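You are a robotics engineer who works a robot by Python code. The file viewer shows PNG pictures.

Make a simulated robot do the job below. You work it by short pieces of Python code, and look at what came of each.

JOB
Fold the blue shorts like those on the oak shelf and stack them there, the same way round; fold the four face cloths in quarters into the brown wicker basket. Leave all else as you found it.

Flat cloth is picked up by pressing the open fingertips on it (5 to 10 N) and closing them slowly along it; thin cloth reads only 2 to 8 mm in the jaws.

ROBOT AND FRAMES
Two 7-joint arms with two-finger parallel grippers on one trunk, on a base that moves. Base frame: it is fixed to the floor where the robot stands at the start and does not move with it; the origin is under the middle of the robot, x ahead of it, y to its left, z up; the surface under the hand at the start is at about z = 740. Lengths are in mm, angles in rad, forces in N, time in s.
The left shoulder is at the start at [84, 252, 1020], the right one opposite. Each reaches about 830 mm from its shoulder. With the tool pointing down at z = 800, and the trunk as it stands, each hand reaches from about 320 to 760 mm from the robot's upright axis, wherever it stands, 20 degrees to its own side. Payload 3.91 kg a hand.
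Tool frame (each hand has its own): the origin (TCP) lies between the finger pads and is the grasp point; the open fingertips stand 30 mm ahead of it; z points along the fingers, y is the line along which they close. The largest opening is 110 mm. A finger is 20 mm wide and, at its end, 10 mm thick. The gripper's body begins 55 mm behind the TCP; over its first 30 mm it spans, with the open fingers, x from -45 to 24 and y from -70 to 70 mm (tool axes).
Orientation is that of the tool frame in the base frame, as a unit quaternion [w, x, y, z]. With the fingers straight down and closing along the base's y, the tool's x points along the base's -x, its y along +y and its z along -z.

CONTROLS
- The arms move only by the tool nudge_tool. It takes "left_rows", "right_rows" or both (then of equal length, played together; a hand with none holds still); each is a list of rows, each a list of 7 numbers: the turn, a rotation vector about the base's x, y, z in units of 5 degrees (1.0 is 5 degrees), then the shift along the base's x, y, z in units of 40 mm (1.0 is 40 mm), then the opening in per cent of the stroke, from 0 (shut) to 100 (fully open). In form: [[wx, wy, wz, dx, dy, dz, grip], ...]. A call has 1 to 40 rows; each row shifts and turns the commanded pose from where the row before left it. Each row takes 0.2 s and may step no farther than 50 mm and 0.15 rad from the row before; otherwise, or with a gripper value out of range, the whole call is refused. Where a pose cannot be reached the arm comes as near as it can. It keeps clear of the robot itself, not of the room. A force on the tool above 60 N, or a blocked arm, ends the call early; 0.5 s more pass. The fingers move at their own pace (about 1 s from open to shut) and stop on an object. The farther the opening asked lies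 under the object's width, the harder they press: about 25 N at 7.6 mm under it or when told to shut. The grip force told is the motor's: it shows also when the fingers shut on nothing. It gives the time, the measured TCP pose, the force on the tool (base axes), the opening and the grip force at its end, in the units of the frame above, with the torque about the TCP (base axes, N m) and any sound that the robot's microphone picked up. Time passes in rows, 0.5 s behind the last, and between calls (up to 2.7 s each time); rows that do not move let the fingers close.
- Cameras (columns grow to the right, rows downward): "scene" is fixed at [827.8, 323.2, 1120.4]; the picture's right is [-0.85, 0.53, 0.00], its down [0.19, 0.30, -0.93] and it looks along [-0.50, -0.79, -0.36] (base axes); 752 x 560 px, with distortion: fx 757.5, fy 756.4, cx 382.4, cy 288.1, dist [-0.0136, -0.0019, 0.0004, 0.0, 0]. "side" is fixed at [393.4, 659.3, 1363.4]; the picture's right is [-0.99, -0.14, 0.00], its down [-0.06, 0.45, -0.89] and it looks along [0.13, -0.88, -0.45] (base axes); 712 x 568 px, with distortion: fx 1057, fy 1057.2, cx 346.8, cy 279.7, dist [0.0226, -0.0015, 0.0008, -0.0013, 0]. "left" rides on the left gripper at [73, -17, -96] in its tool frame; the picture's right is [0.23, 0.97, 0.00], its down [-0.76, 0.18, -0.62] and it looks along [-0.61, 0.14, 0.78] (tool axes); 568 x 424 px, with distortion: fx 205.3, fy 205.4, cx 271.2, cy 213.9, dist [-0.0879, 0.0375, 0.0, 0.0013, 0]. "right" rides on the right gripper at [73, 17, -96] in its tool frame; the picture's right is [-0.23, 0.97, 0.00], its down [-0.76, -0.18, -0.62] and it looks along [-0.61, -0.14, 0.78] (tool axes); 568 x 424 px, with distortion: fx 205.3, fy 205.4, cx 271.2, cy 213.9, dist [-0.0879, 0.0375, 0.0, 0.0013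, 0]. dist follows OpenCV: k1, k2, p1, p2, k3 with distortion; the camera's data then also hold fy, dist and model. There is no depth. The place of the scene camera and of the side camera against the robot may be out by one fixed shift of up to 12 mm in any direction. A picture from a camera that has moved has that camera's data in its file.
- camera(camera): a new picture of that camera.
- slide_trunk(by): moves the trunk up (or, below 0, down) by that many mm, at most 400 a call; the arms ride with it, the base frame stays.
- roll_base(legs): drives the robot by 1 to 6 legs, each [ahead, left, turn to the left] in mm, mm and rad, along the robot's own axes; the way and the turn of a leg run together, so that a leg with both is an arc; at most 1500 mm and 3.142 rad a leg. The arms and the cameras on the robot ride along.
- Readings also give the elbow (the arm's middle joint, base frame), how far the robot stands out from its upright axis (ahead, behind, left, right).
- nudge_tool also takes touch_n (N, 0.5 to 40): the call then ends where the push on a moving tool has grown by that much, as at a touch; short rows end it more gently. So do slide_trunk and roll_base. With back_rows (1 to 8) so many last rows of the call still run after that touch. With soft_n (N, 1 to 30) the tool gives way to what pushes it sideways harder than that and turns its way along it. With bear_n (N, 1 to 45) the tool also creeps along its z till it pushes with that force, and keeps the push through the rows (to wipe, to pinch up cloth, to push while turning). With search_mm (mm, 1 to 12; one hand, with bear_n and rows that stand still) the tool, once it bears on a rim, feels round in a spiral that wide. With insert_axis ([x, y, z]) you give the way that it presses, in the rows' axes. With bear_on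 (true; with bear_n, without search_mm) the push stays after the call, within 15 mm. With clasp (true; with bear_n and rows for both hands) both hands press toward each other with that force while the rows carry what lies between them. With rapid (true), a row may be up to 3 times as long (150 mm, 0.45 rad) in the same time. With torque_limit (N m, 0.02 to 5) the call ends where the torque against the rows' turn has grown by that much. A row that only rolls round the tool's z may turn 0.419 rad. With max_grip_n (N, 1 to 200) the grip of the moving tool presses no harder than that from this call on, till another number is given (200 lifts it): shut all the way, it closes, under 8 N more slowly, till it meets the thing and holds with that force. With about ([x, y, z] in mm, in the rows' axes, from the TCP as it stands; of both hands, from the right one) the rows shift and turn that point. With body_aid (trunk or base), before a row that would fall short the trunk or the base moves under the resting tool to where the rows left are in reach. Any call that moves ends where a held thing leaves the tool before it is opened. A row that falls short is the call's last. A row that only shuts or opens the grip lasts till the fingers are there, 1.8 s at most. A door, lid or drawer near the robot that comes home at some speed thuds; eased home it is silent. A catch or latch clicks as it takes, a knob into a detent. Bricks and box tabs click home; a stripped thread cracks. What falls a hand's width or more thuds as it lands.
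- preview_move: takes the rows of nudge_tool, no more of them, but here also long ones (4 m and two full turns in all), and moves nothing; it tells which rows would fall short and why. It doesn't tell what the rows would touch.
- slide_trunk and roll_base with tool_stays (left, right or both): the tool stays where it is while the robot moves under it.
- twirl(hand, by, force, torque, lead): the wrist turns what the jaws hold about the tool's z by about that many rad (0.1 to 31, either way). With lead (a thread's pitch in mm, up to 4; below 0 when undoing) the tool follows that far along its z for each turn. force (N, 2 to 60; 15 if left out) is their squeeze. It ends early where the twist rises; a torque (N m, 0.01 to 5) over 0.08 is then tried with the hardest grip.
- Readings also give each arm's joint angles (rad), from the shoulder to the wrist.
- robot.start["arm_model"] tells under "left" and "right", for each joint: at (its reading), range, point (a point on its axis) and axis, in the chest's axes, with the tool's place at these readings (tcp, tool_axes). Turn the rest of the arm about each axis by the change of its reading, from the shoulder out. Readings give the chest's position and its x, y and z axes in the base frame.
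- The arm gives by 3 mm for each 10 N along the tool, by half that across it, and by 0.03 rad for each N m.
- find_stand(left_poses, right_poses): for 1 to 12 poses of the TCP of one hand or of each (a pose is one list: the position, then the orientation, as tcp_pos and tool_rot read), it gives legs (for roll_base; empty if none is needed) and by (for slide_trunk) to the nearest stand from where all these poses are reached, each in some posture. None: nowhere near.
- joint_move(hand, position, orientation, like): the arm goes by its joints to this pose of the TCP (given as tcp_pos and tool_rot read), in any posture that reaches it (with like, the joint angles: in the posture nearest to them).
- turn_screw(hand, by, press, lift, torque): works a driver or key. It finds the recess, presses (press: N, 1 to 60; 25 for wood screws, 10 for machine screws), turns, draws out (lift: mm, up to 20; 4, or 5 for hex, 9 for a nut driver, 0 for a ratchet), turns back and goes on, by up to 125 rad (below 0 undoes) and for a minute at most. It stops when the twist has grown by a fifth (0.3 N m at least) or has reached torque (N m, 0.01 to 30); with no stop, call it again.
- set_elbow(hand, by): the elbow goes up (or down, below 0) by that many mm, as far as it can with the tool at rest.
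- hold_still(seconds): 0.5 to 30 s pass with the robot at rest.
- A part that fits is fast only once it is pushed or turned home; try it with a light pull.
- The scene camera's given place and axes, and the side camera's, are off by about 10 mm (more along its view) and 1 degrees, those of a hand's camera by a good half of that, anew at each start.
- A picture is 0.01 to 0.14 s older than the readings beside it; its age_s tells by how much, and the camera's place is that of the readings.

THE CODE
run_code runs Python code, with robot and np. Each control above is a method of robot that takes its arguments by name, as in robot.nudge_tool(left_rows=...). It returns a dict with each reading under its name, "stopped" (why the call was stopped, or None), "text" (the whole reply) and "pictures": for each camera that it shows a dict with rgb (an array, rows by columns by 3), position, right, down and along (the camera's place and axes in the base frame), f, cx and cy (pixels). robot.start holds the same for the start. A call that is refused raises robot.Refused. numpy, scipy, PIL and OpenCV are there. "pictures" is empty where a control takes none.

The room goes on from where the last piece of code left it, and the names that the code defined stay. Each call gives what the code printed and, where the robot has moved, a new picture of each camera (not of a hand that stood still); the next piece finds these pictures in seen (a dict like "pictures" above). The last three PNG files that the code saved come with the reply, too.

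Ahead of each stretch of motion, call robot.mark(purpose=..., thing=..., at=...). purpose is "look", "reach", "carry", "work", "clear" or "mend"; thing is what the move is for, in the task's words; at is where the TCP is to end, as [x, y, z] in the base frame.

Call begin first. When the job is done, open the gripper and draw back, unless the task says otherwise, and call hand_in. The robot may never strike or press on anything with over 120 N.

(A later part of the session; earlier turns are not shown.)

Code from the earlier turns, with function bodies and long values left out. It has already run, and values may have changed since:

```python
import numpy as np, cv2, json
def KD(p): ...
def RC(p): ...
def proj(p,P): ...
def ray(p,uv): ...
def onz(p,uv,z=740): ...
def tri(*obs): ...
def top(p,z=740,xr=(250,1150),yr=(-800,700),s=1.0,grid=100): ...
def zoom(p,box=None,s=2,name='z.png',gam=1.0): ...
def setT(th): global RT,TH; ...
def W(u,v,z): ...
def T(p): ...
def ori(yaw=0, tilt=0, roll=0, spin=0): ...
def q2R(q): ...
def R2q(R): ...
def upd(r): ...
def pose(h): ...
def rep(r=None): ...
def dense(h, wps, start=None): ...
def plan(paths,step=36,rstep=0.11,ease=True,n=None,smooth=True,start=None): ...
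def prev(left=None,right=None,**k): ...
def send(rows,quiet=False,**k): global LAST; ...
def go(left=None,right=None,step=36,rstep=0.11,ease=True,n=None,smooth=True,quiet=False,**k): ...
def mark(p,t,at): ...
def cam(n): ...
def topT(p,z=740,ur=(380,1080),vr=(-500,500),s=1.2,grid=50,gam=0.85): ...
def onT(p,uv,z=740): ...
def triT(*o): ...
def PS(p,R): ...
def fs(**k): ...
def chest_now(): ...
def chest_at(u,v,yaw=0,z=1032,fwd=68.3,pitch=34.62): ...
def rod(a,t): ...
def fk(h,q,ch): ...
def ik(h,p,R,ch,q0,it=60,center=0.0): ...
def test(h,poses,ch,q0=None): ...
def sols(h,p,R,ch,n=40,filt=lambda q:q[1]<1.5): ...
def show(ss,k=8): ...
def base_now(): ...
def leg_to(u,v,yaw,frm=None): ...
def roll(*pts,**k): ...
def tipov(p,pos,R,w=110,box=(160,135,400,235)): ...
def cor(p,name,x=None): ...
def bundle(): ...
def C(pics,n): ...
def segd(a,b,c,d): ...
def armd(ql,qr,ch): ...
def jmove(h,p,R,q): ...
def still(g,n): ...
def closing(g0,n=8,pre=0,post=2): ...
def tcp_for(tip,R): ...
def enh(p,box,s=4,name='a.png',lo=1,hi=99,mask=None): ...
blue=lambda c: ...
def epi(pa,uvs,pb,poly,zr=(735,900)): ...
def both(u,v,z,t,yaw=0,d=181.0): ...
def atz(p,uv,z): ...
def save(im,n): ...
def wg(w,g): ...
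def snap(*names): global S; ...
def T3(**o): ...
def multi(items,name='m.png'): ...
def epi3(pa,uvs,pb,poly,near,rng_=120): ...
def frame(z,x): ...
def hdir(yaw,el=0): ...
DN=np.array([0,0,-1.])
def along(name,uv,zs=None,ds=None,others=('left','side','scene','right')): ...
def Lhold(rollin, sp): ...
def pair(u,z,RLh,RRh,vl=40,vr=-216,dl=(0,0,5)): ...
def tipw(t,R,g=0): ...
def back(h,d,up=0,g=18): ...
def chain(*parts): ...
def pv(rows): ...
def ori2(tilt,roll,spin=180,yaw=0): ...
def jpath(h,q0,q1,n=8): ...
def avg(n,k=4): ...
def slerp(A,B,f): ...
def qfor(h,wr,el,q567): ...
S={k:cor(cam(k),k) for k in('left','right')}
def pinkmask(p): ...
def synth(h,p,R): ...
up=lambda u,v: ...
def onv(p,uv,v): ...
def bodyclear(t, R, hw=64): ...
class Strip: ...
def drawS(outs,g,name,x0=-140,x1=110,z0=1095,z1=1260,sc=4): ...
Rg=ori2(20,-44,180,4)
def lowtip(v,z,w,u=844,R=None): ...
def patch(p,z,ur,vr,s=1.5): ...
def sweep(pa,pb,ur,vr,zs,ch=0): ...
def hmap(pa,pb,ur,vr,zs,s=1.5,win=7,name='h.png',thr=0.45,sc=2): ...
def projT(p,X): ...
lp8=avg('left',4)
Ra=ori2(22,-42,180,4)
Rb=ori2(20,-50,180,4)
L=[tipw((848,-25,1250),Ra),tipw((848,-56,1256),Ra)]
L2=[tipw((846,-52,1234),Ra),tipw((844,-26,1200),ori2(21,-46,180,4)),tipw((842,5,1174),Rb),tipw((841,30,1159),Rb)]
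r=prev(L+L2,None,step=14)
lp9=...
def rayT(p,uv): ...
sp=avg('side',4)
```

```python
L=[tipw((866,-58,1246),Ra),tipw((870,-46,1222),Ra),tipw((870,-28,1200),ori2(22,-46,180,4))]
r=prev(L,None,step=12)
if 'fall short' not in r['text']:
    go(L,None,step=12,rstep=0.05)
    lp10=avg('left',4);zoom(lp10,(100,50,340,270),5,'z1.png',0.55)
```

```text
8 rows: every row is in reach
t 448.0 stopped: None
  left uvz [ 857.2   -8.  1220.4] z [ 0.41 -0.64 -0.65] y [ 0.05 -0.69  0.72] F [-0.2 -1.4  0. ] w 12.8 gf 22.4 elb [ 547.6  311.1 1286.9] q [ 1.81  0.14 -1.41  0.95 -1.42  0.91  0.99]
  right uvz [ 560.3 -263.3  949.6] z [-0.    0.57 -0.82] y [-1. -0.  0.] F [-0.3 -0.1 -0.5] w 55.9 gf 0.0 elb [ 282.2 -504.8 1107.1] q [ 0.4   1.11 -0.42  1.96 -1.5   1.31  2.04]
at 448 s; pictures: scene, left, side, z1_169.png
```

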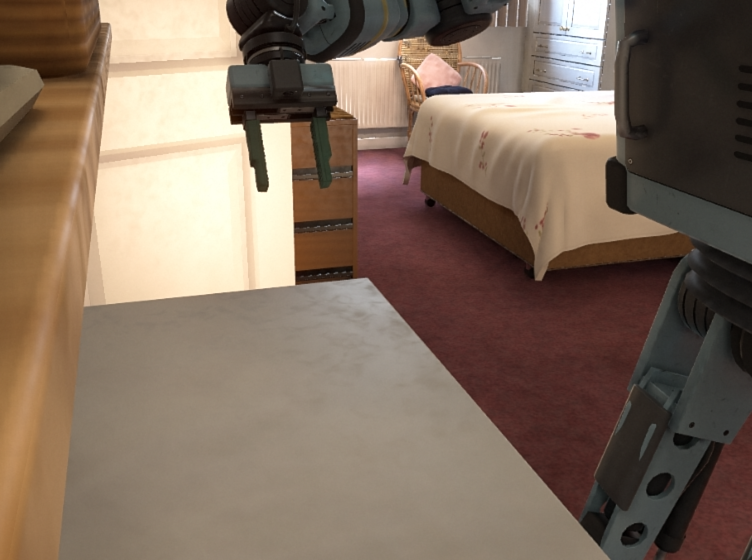

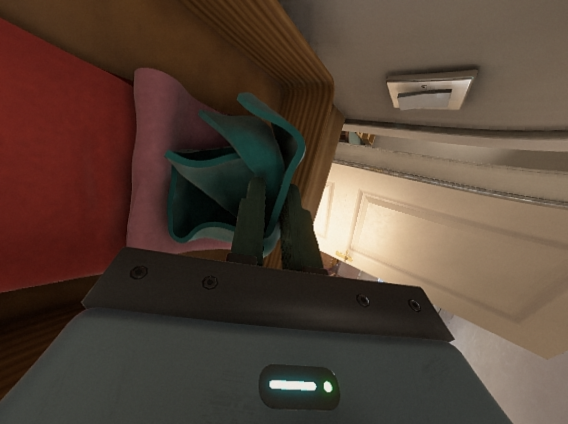

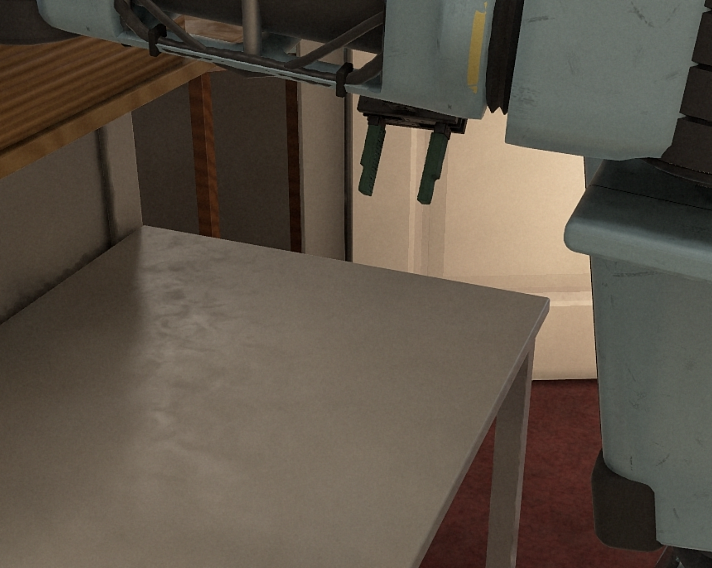

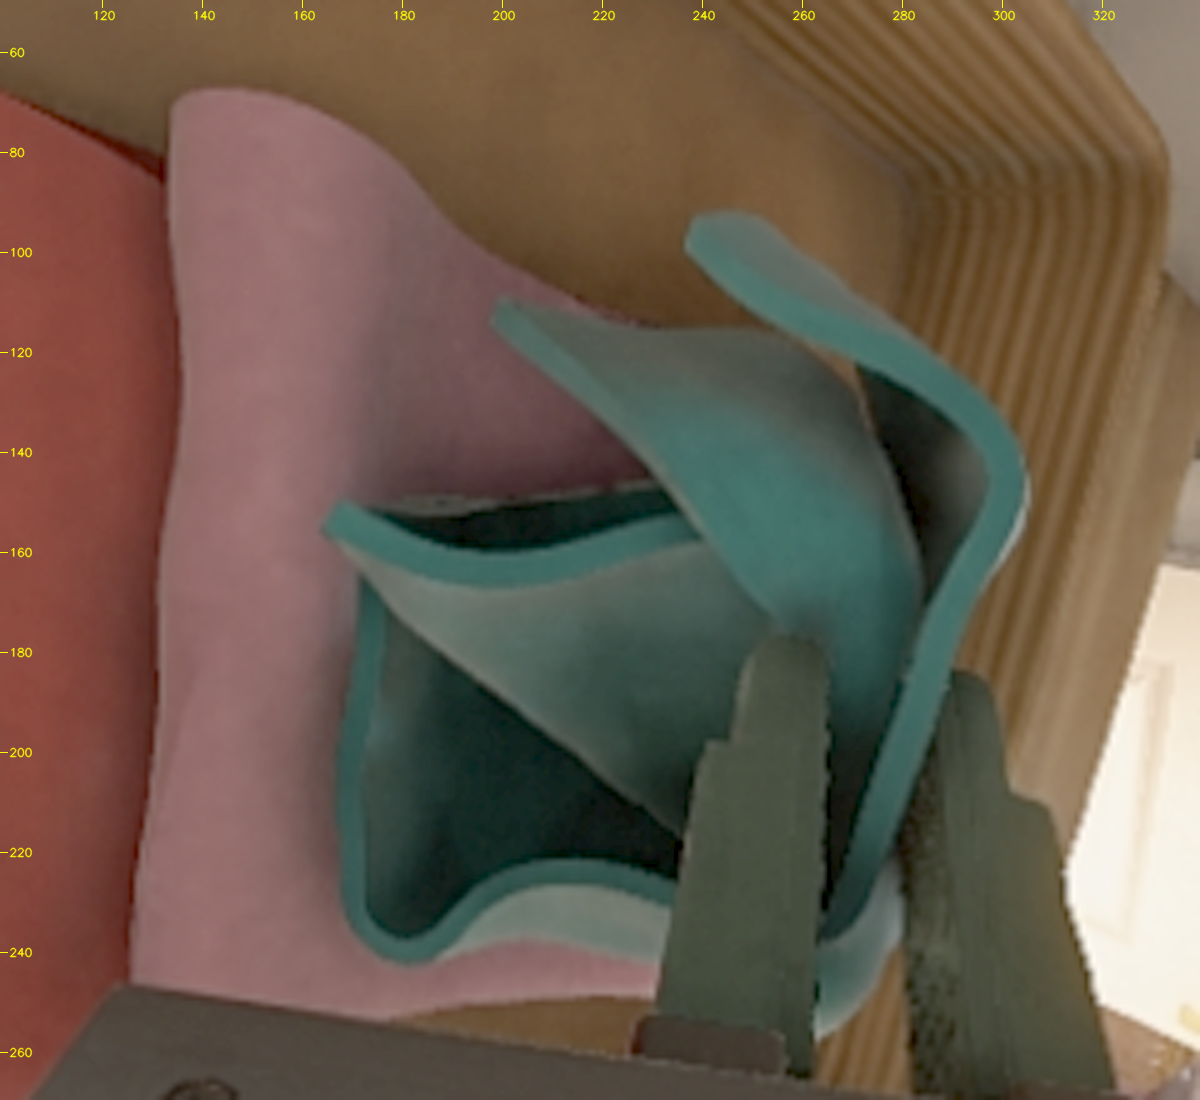

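```python
print(T(S['scene']['position']),T(S['side']['position']))
print({k:np.round(v['range'],2).tolist() for k,v in enumerate(robot.start['arm_model']['left']['joints'])} if 'joints' in robot.start['arm_model']['left'] else robot.start['arm_model']['left'].keys())
way=[((858,-42,1262),Ra),((820,-30,1335),ori2(22,-35,180,0)),((660,-10,1335),ori2(10,-25,185,0)),((600,0,1180),ori(0,0,-18,215)),((590,0,1010),ori(0,0,-15,245))]
q=test('left',[(tcp_for(W(*t),R),R) for t,R in way],chest_now())
for nm in('scene','side'): print(nm,projT(S[nm],[(590,0,1010),(590,-70,950),(590,-60,1076),(590,-60,745),(590,170,1036),(612,170,740),(474,170,740),(474,-80,740)]).tolist())
```

```text
[ 714.8  522.7 1117.7] [ 209.8  735.1 1362.2]
dict_keys(['at', 'range', 'point', 'axis', 'slides', 'tcp', 'tool_axes', 'ax', 'pt'])
left [ 845.5  -24.2 1282.7] err 0.0 0.0 q [ 1.94  0.06 -1.41  0.85 -1.4   1.04  1.01] elbow [ 541.  282. 1330.] wrist [ 766.   88. 1414.]
left [ 808.8  -14.  1357.8] err 0.0 0.0 q [ 2.1   0.03 -1.38  0.8  -1.34  1.26  0.95] elbow [ 525.  274. 1380.] wrist [ 738.   87. 1502.]
left [ 654.8    2.5 1361.8] err 0.0 0.0 q [ 2.18  0.23 -1.35  1.36 -1.21  1.49  1.21] elbow [ 510.  340. 1406.] wrist [ 622.   82. 1531.]
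left [ 600.     9.3 1208.5] err 0.0 0.0 q [ 1.95  0.3  -1.43  1.71 -1.29  1.43  0.83] elbow [ 533.  364. 1330.] wrist [ 600.   68. 1389.]
left [ 590.     7.8 1039. ] err 0.1 0.0 q [ 1.69  0.3  -1.63  1.81 -1.6   1.25  0.38] elbow [ 543.  362. 1242.] wrist [ 590.   57. 1223.]
scene [[323.3, 153.8], [304.2, 209.9], [303.1, 50.9], [312.1, 431.1], [402.8, 167.8], [359.2, 630.5], [552.1, 584.3], [423.7, 406.7]]
side [[263.6, 204.9], [299.7, 237.2], [291.9, 109.2], [299.6, 426.0], [153.9, 258.9], [160.2, 573.1], [311.0, 619.9], [415.0, 445.4]]
at 448 s; pictures: none, as the robot has not moved
```

```python
L=[tipw(t,R) for t,R in way[:2]]
r=prev([tipw(t,R) for t,R in way],None)
mark('mend','teal face cloth',W(590,0,1040))
go(L,None,step=24,rstep=0.08)
lp11=avg('left',4);save(lp11['rgb'],'l11.png')
L=[tipw(t,R) for t,R in way[2:]]
go(L,None,step=36,rstep=0.11)
snap('scene','side','left');multi([('scene',(200,60,440,330),3.2,0.7),('side',(160,110,400,380),3.2,0.6)],'m1.png')
```

```text
20 rows: every row is in reach
t 450.2 stopped: None
  left uvz [ 808.6  -14.5 1357.3] z [ 0.38 -0.53 -0.76] y [ 0.   -0.82  0.57] F [-0.1 -0.9 -0.1] w 12.8 gf 22.8 elb [ 525.2  275.2 1379.1] q [ 2.09  0.04 -1.38  0.8  -1.35  1.26  0.96]
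  right uvz [ 560.4 -263.3  949.4] z [-0.    0.57 -0.82] y [-1. -0.  0.] F [-0.2 -0.4 -0.5] w 55.9 gf 0.0 elb [ 282.2 -504.8 1107.1] q [ 0.4   1.11 -0.42  1.96 -1.5   1.31  2.04]
t 455.4 stopped: None
  left uvz [ 589.8    7.4 1038.3] z [ 0.   -0.26 -0.97] y [-0.91 -0.41  0.11] F [-0.5  0.6  0.4] w 8.0 gf 24.0 elb [ 542.7  361.7 1247. ] q [ 1.71  0.3  -1.65  1.81 -1.59  1.23  0.38]
  right uvz [ 560.5 -263.4  949.8] z [-0.    0.57 -0.82] y [-1. -0.  0.] F [-0.6 -0.4 -0.7] w 55.9 gf 0.0 elb [ 282.2 -504.8 1107.1] q [ 0.4   1.11 -0.42  1.96 -1.5   1.31  2.04]
at 457 s; pictures: scene, left, side, l11_170.png, m1_171.png
```

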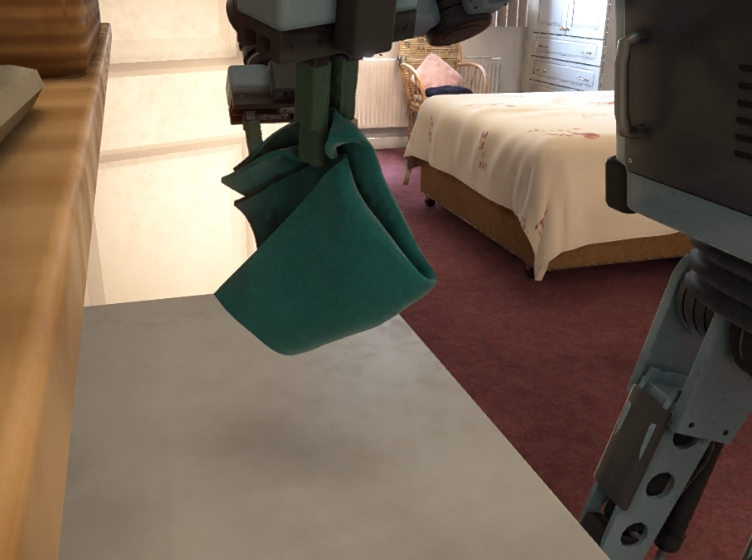

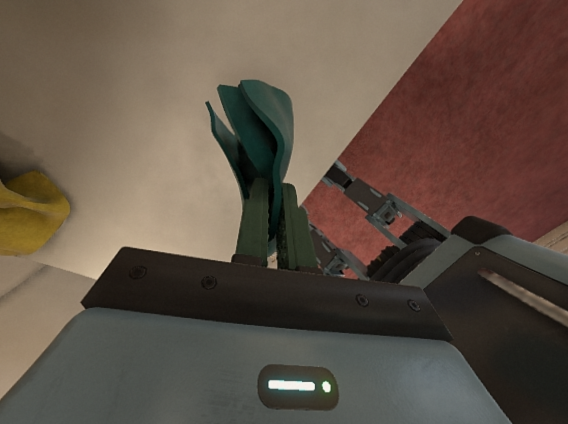

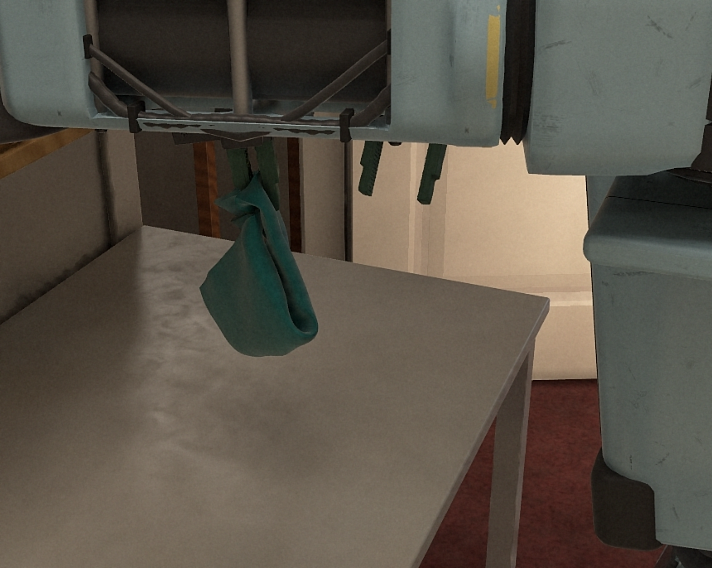

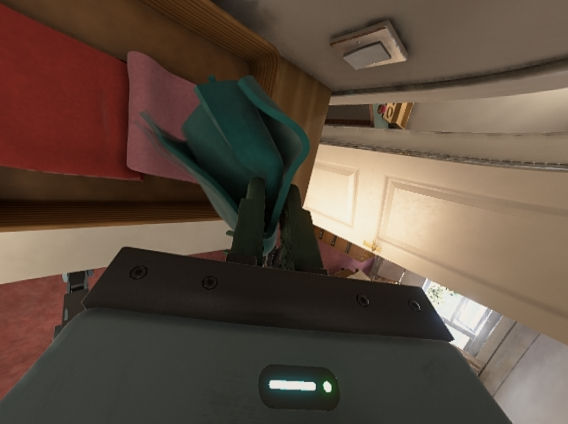

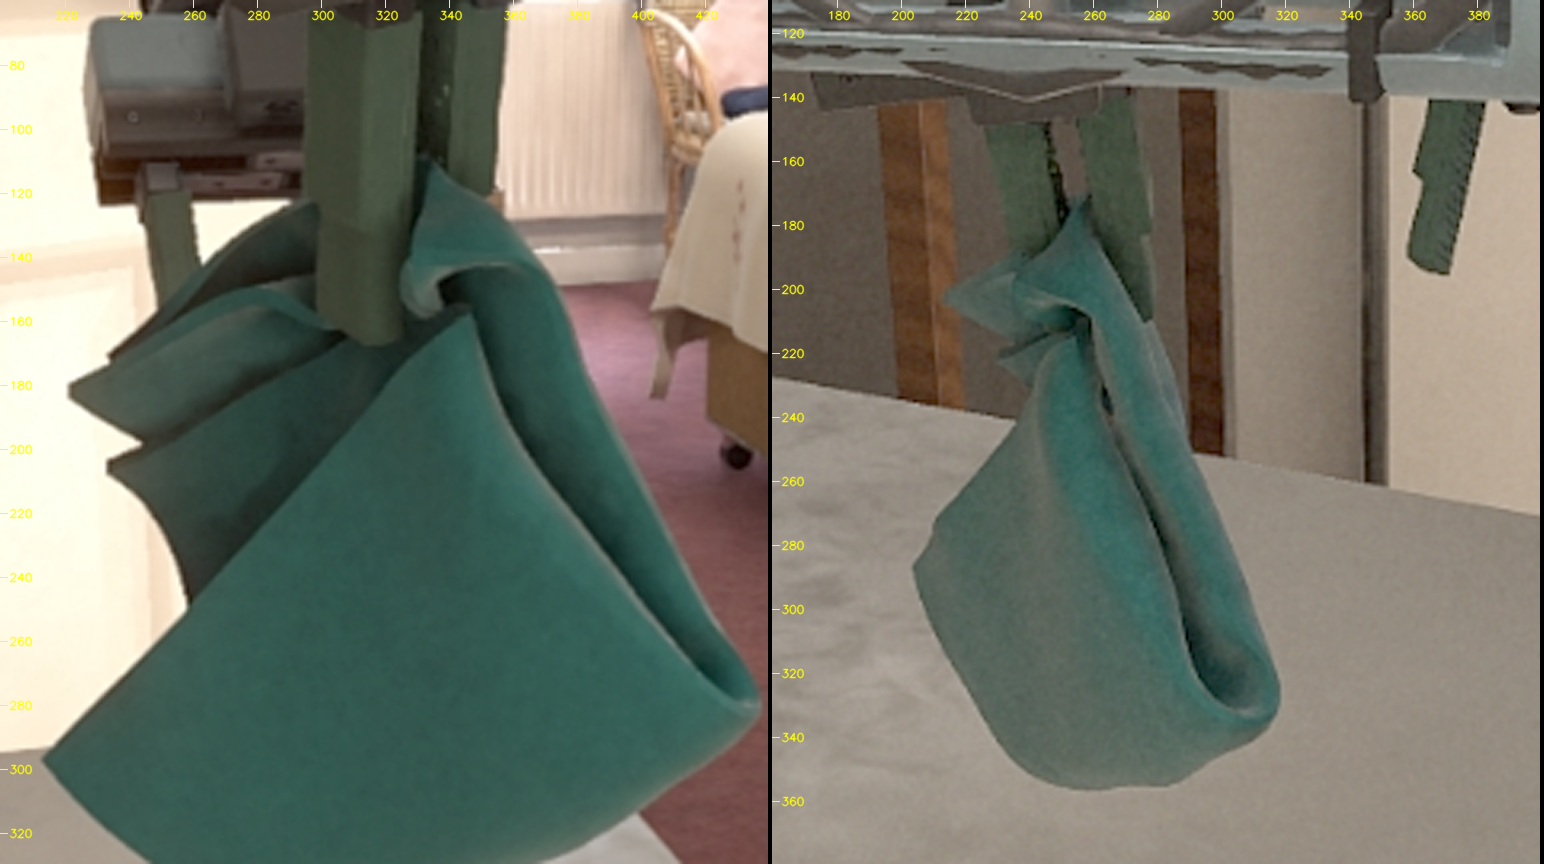

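```python
S={k:avg(k,4) for k in('scene','side','left','right')}
multi([('left',(180,60,320,200),5,0.5),('right',(140,0,420,220),3,0.5)],'m1.png')
multi([('scene',(200,110,380,370),3.5,0.6),('side',(180,160,340,370),4.3,0.55)],'m2.png')
T3(scene=(214.5,297),side=(203,287),left=(207,102))
T3(scene=(214.5,297),left=(207,102))
T3(scene=(221,182),side=(213,202),left=(218,86))
T3(scene=(233,170),left=(240,82))
T3(scene=(232,205),side=(230,222))
```

```text
[669.8 -22.9 902.2] [2.3, 2.4, 1.2]
[670.  -22.2 900.1] [1.0, 1.0]
[659.  -36.2 986.2] [0.9, 1.4, 1.2]
[647.8 -46.9 991.4] [0.8, 0.8]
[650.7 -48.5 963.9] [0.1, 0.1]
at 457 s; pictures: m1_172.png, m2_173.png
```

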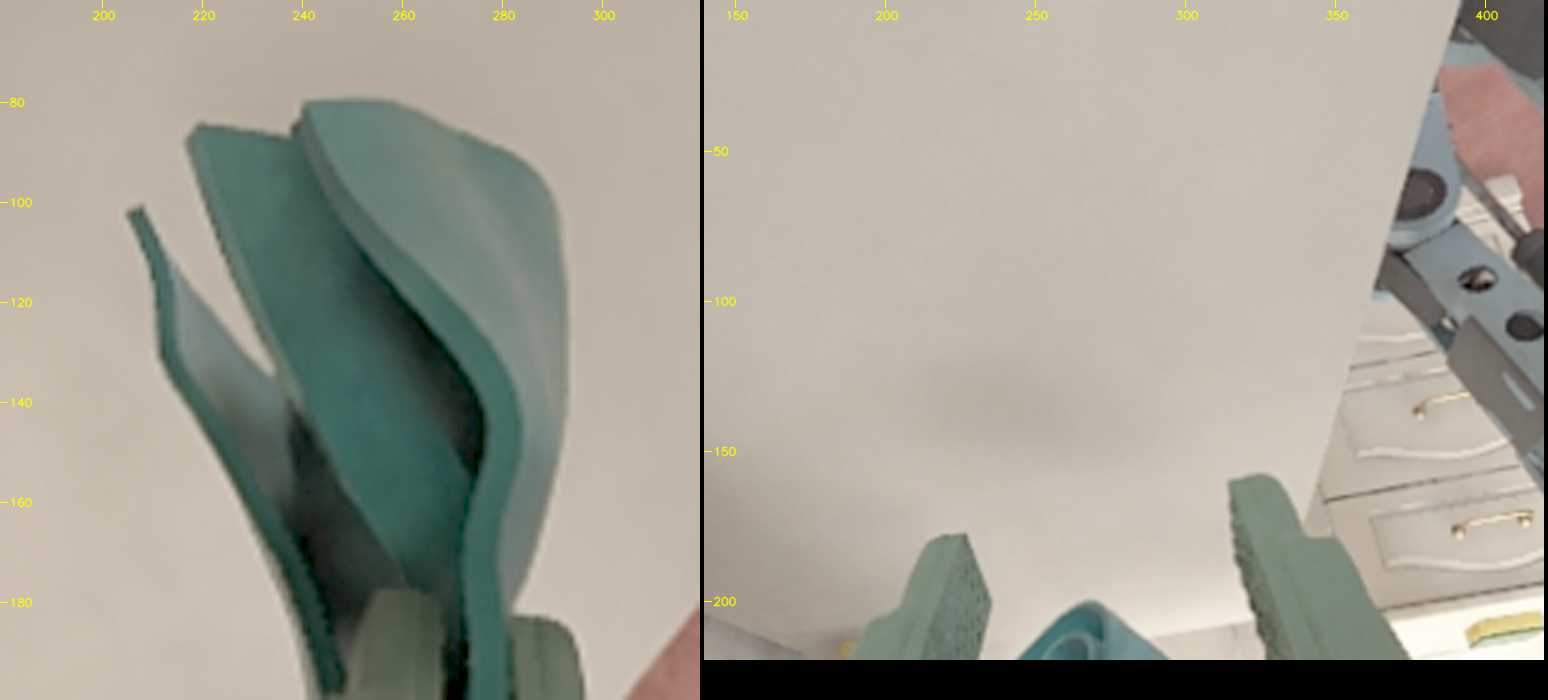

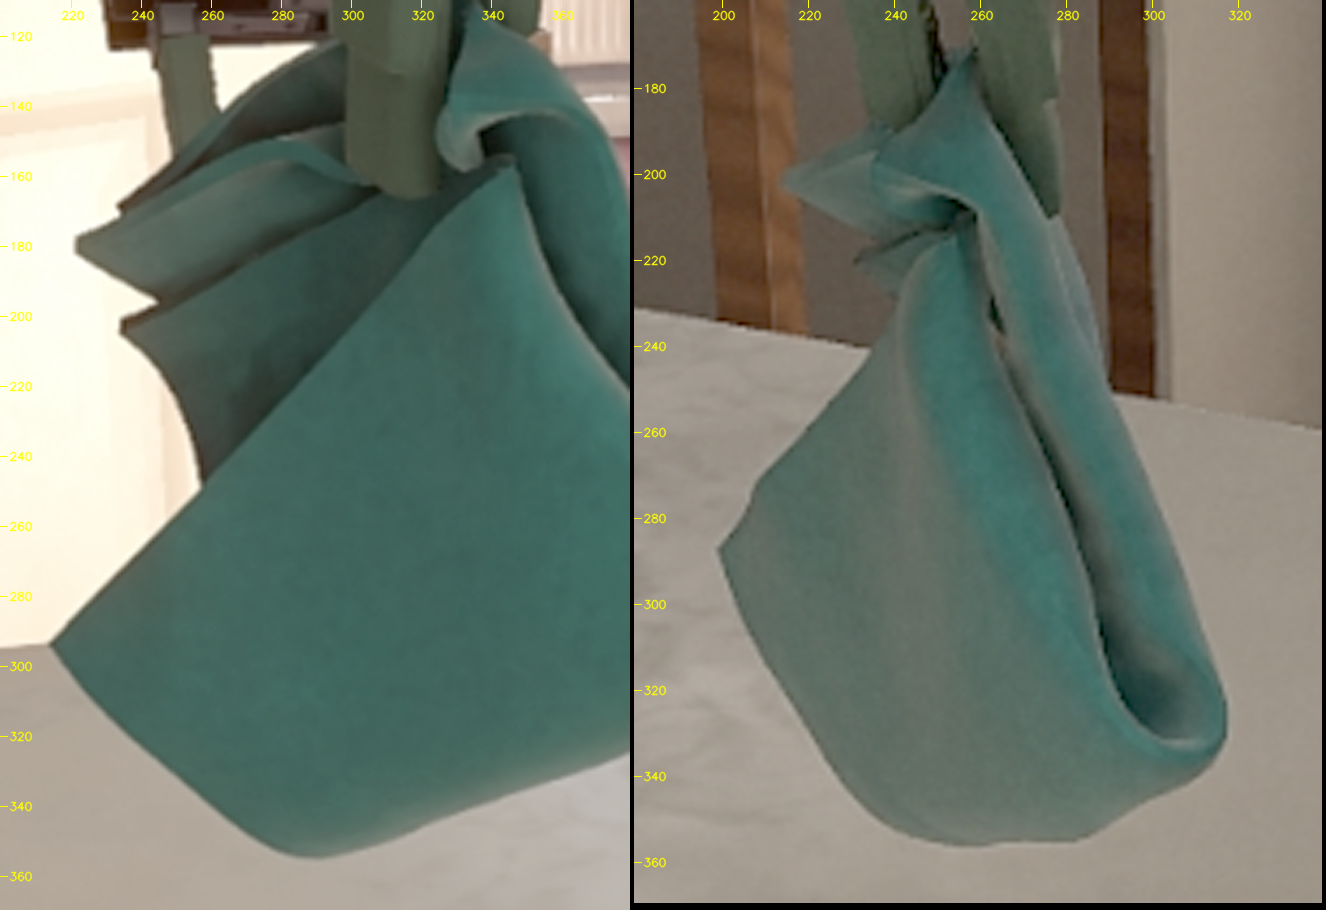

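```python
RL=ori(0,0,-12,335)
Rg_r=frame(hdir(62,-12),DN)
pre=np.array([585,-45,955])-95*np.array(Rg_r.apply([0,0,1])@RT)
print(pre)
qL=test('left',[tipw((600,18,1035),ori(0,0,-14,290))[:2],tipw((610,35,1060),RL)[:2]],chest_now())
pr,Rr0=pose('right')
qR=test('right',[(pr+(tcp_for(W(*pre),Rg_r)-pr)*f,slerp(Rr0,Rg_r,f)) for f in(.25,.5,.75,1)]+[tipw((595,-27,950),Rg_r)[:2],tipw((590,-40,1020),slerp(Rg_r,ori(0,0,18,-90),.5))[:2],tipw((590,-50,1076),ori(0,0,18,-90))[:2]],chest_now())
L=[tipw((600,18,1035),ori(0,0,-14,290)),tipw((610,35,1060),RL)]
Rr=[tipw(pre,Rg_r,35)]
r=prev(L,Rr)
```

```text
[ 541.37481414 -127.04704161  974.75161063]
left [ 600.    25.3 1064.1] err 0.1 0.0 q [ 1.75  0.33 -1.62  1.81 -1.53  1.28 -0.45] elbow [ 539.  374. 1262.] wrist [ 600.   71. 1248.]
left [ 610.    41.2 1089.3] err 0.1 0.0 q [ 1.79  0.36 -1.58  1.79 -1.48  1.36 -1.28] elbow [ 537.  381. 1275.] wrist [ 610.   81. 1275.]
right [ 552.3 -235.8  957.6] err 0.0 0.0 q [ 0.22  1.13 -0.32  2.03 -1.41  1.09  2.06] elbow [ 256. -508. 1106.] wrist [ 532. -370. 1090.]
right [ 544.  -208.2  965.4] err 0.0 0.0 q [ 0.05  1.1  -0.23  2.1  -1.34  0.87  2.05] elbow [ 230. -506. 1096.] wrist [ 501. -361. 1070.]
right [ 535.8 -180.6  973.2] err 0.0 0.0 q [-0.1   1.02 -0.16  2.17 -1.29  0.69  2.01] elbow [ 202. -493. 1074.] wrist [ 470. -343. 1046.]
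right [ 527.6 -153.   981. ] err 0.0 0.0 q [-0.2   0.87 -0.14  2.21 -1.26  0.56  1.93] elbow [ 170. -464. 1040.] wrist [ 440. -317. 1020.]
right [581.2 -52.9 956.2] err 0.0 0.0 q [ 0.21  0.71 -0.59  2.07 -1.7   0.44  2.29] elbow [ 258. -416.  993.] wrist [ 494. -217.  996.]
right [ 583.3  -61.3 1040. ] err 0.0 0.0 q [ 0.53  0.51 -0.39  2.23 -2.    1.47  2.7 ] elbow [ 352. -365.  990.] wrist [ 541. -196. 1167.]
right [ 590.   -59.3 1104.5] err 0.0 0.0 q [ 1.17  0.5  -0.79  2.04 -1.75  1.89  2.88] elbow [ 485. -352. 1113.] wrist [ 590. -118. 1285.]
16 rows: every row is in reach
at 457 s; pictures: scene, side
```

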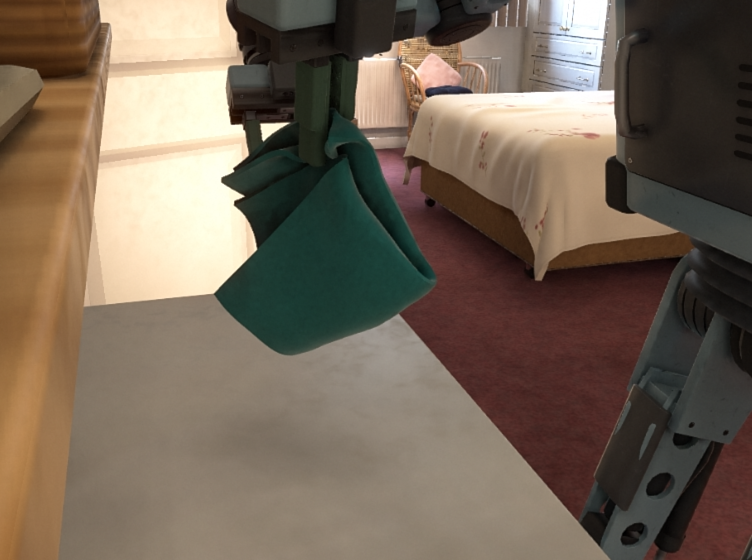

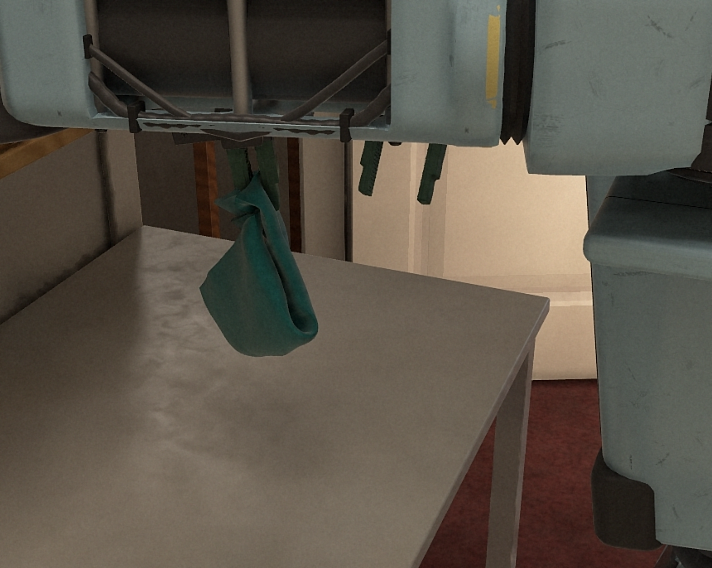

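```python
mark('mend','teal face cloth',Rr[-1][0])
go(L,Rr)
S={k:avg(k,3) for k in('scene','side','left','right')}
multi([('left',(160,40,340,220),4,0.5),('right',(160,120,400,300),4,0.5)],'m1.png')
multi([('scene',(220,50,440,320),3.3,0.6),('side',(170,110,400,340),3.8,0.55)],'m2.png')
```

```text
t 461.0 stopped: None
  left uvz [ 610.1   41.  1090. ] z [ 0.   -0.2  -0.98] y [-0.42  0.89 -0.18] F [-0.7  0.1  0.1] w 7.5 gf 23.0 elb [ 538.  380. 1273.] q [ 1.78  0.35 -1.57  1.78 -1.48  1.37 -1.28]
  right uvz [ 528.1 -152.3  980.9] z [ 0.46  0.86 -0.21] y [-0.88  0.47  0.  ] F [-0.4 -0.4 -0.6] w 38.9 gf 0.0 elb [ 168.2 -460.3 1036.1] q [-0.2   0.86 -0.13  2.21 -1.27  0.57  1.94]
at 462 s; pictures: scene, right, left, side, m1_174.png, m2_175.png
```

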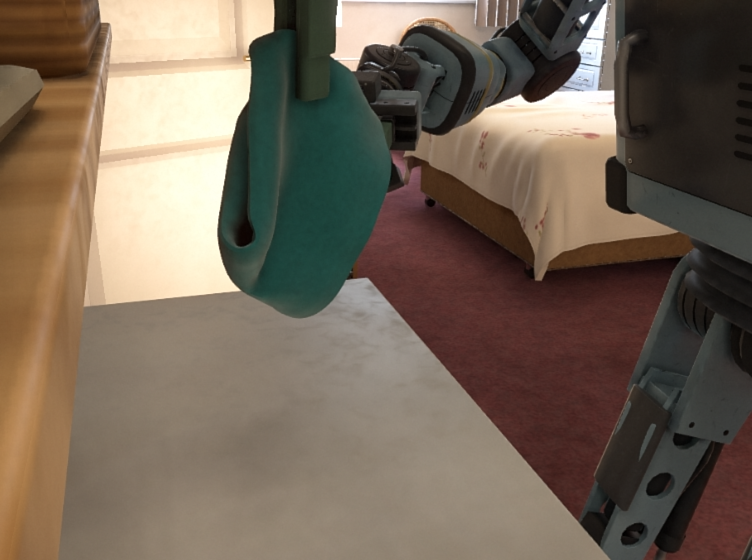

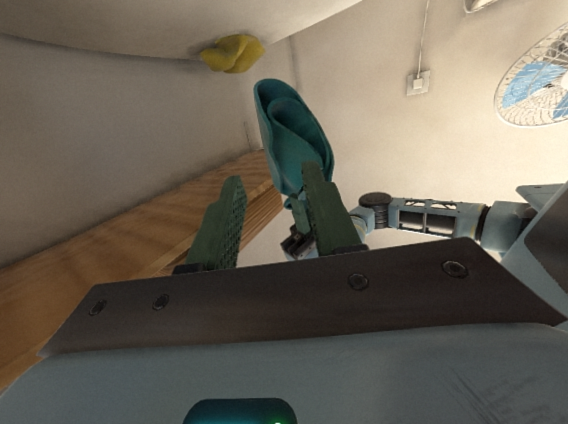

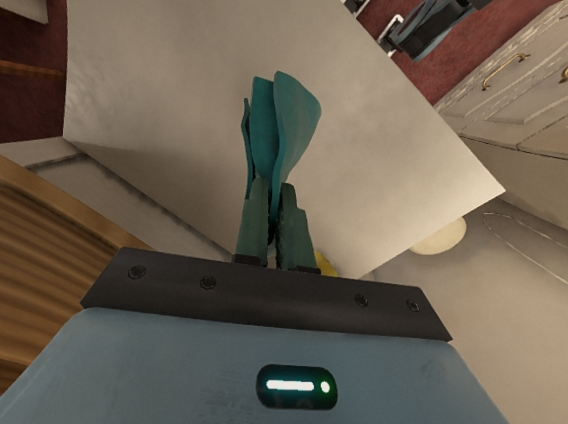

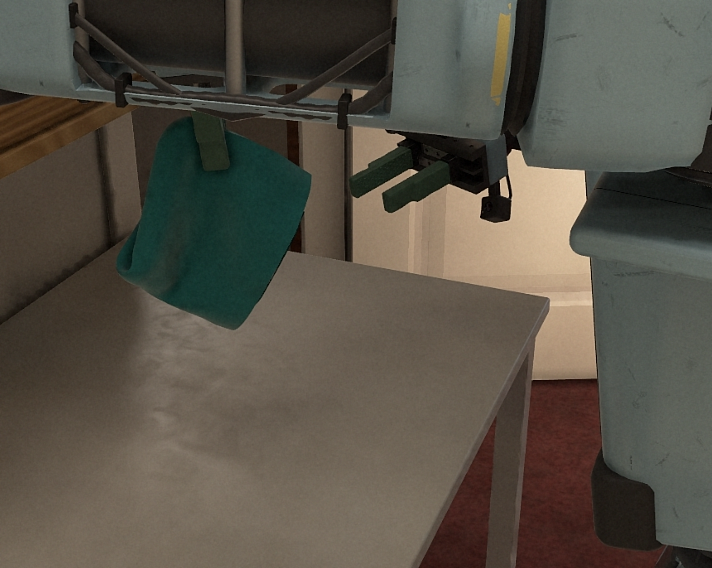

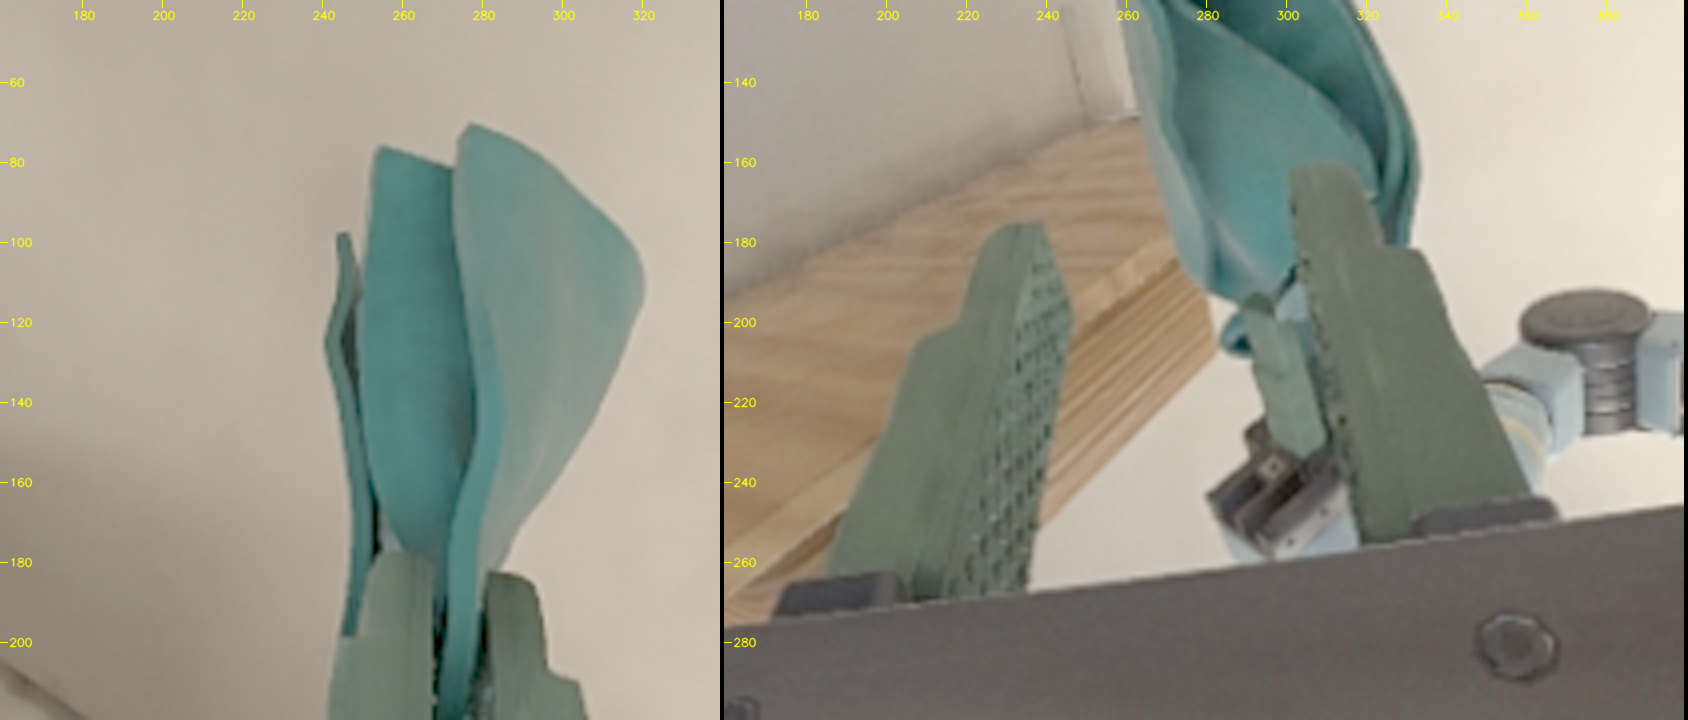

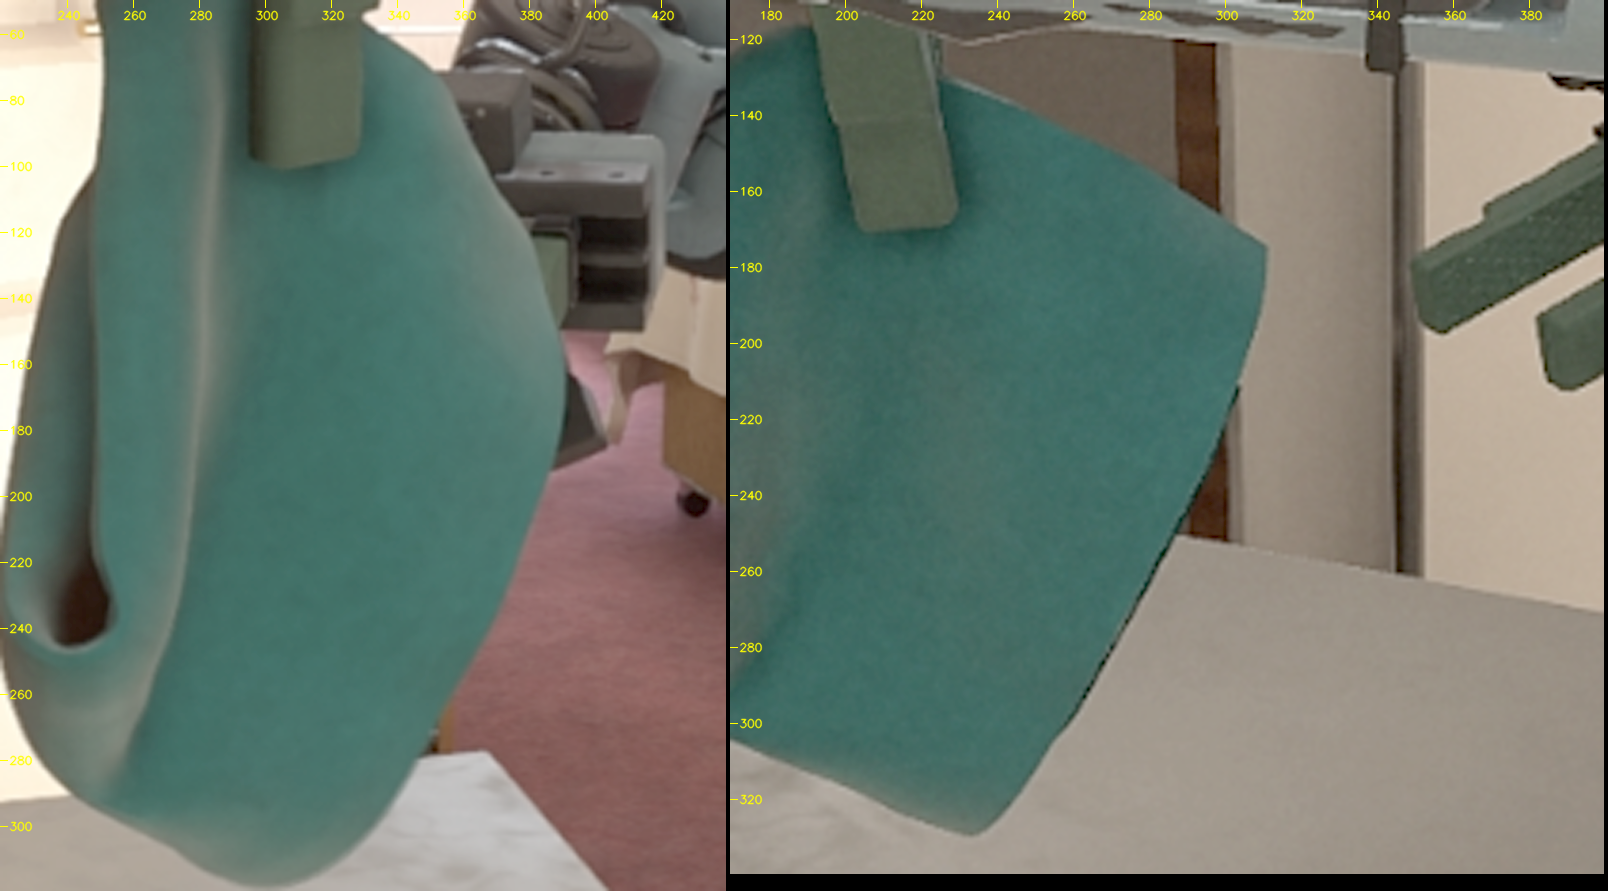

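```python
S['right']=avg('right',8)
enh(S['right'],(235,70,345,215),7,'z3.png',mask=lambda c:(c[...,1]>c[...,0]*1.3))
A=T3(side=(311,175),left=(277,71))
print(projT(S['right'],[A]))
for nm,uv in[('D',(245.5,98)),('B',(254,76))]:
    c,d_=rayT(S['left'],uv);P=[c+d_*t for t in(150,175,200,225,250,275)];print(nm,np.round(P).tolist(),projT(S['right'],P).tolist())
```

```text
[ 550.5  -11.2 1038.9] [0.2, 0.2]
[[325.1 197.8]]
D [[574.0, -17.0, 1050.0], [578.0, -21.0, 1026.0], [583.0, -26.0, 1002.0], [587.0, -31.0, 978.0], [591.0, -36.0, 954.0], [596.0, -41.0, 929.0]] [[307.0, 207.1], [299.5, 191.2], [291.2, 173.9], [282.2, 155.1], [272.3, 134.6], [261.5, 112.3]]
B [[561.0, -20.0, 1049.0], [563.0, -25.0, 1025.0], [565.0, -30.0, 1000.0], [567.0, -36.0, 976.0], [569.0, -41.0, 952.0], [571.0, -46.0, 927.0]] [[315.8, 207.9], [309.9, 191.4], [303.3, 173.1], [295.9, 152.8], [287.7, 130.3], [278.4, 105.2]]
at 462 s; pictures: z3_176.png
```

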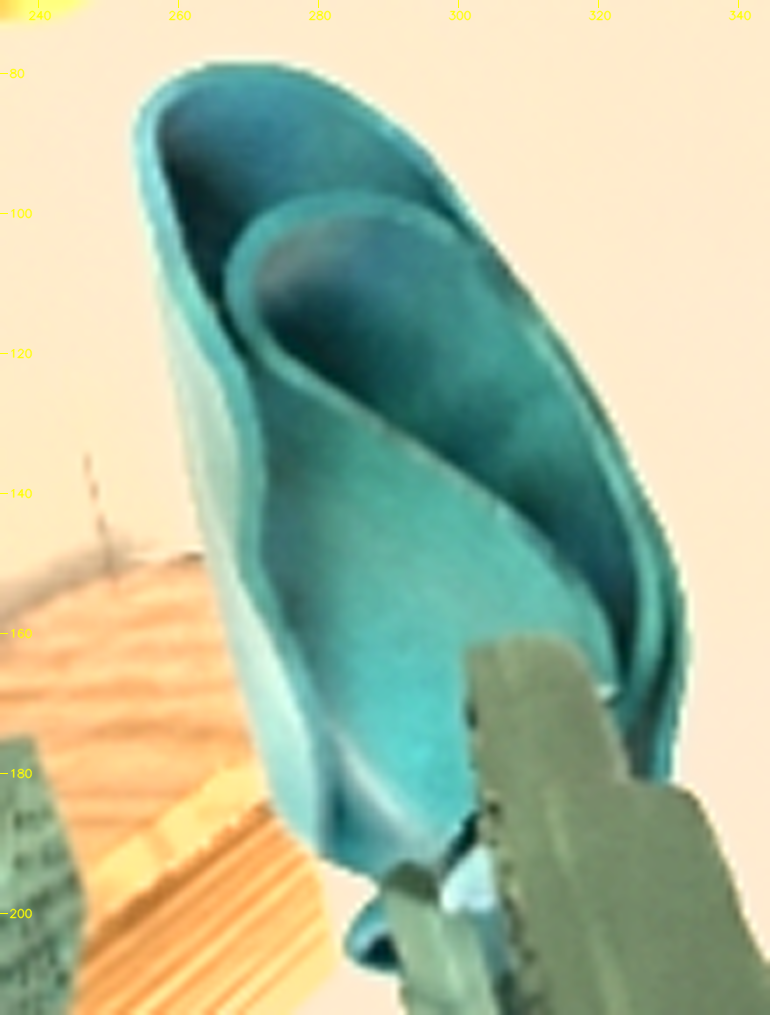

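```python
polyR=[(262,108),(268,120),(271,133),(270.5,148),(274,160),(279,172),(281,185),(283,192)]
E=epi3(S['left'],[(245.5,98),(245.5,110),(242.5,124),(245,140),(249,165)],S['right'],polyR,(600,-10,975),90)
print(epi3(S['right'],[(316,120),(322,135),(329,150)],S['side'],[(311,175),(303,212),(288,250),(262,296),(240,326)],(565,5,960),80))
print(triT((S['right'],(272,79)),(S['side'],(235,329))))
```

```text
(245.5, 98) [592.1 -36.8 949.5] 0.1
(245.5, 110) [599.8 -28.  959.9] 0.1
(242.5, 124) [607.4 -19.2 982.6] 0.1
(245, 140) [ 612.3   -6.4 1002. ] 0.1
(249, 165) [ 623.1   10.7 1017.6] 0.1
(316, 120) [570.5  43.  951.8] 0.3
(322, 135) [561.7  34.3 970.7] 0.3
(329, 150) [553.1  29.3 989.8] 0.1
[[570.5  43.  951.8]
 [561.7  34.3 970.7]
 [553.1  29.3 989.8]]
(array([612. ,  20.7, 894. ]), [1.3, 1.3])
at 462 s; pictures: none, as the robot has not moved
```

```python
print(np.round(robot.start['arm_model']['right']['range'],2).tolist(),np.round(robot.start['arm_model']['left']['range'],2).tolist())
Rg_r=frame(hdir(60,-12),DN);zd=Rg_r.apply([0,0,1])@RT
tp=np.array([604.5,-16,946])
Rr=[tipw(tp-55*zd,Rg_r,27),tipw(tp,Rg_r,27)]
mark('mend','teal face cloth',Rr[-1][0])
go(None,Rr,step=22,quiet=True)
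snap('right','left');multi([('left',(160,40,340,220),4,0.5),('right',(180,80,380,260),4,0.6)],'m1.png')
```

```text
[[-1.15, 2.97], [-0.4, 2.57], [-2.57, 2.57], [0.03, 2.51], [-2.86, 2.86], [-2.01, 2.01], [-3.0, 3.0]] [[-1.15, 2.97], [-0.4, 2.57], [-2.57, 2.57], [0.03, 2.51], [-2.86, 2.86], [-2.01, 2.01], [-3.0, 3.0]]
at 464 s; pictures: scene, right, side, m1_177.png
```

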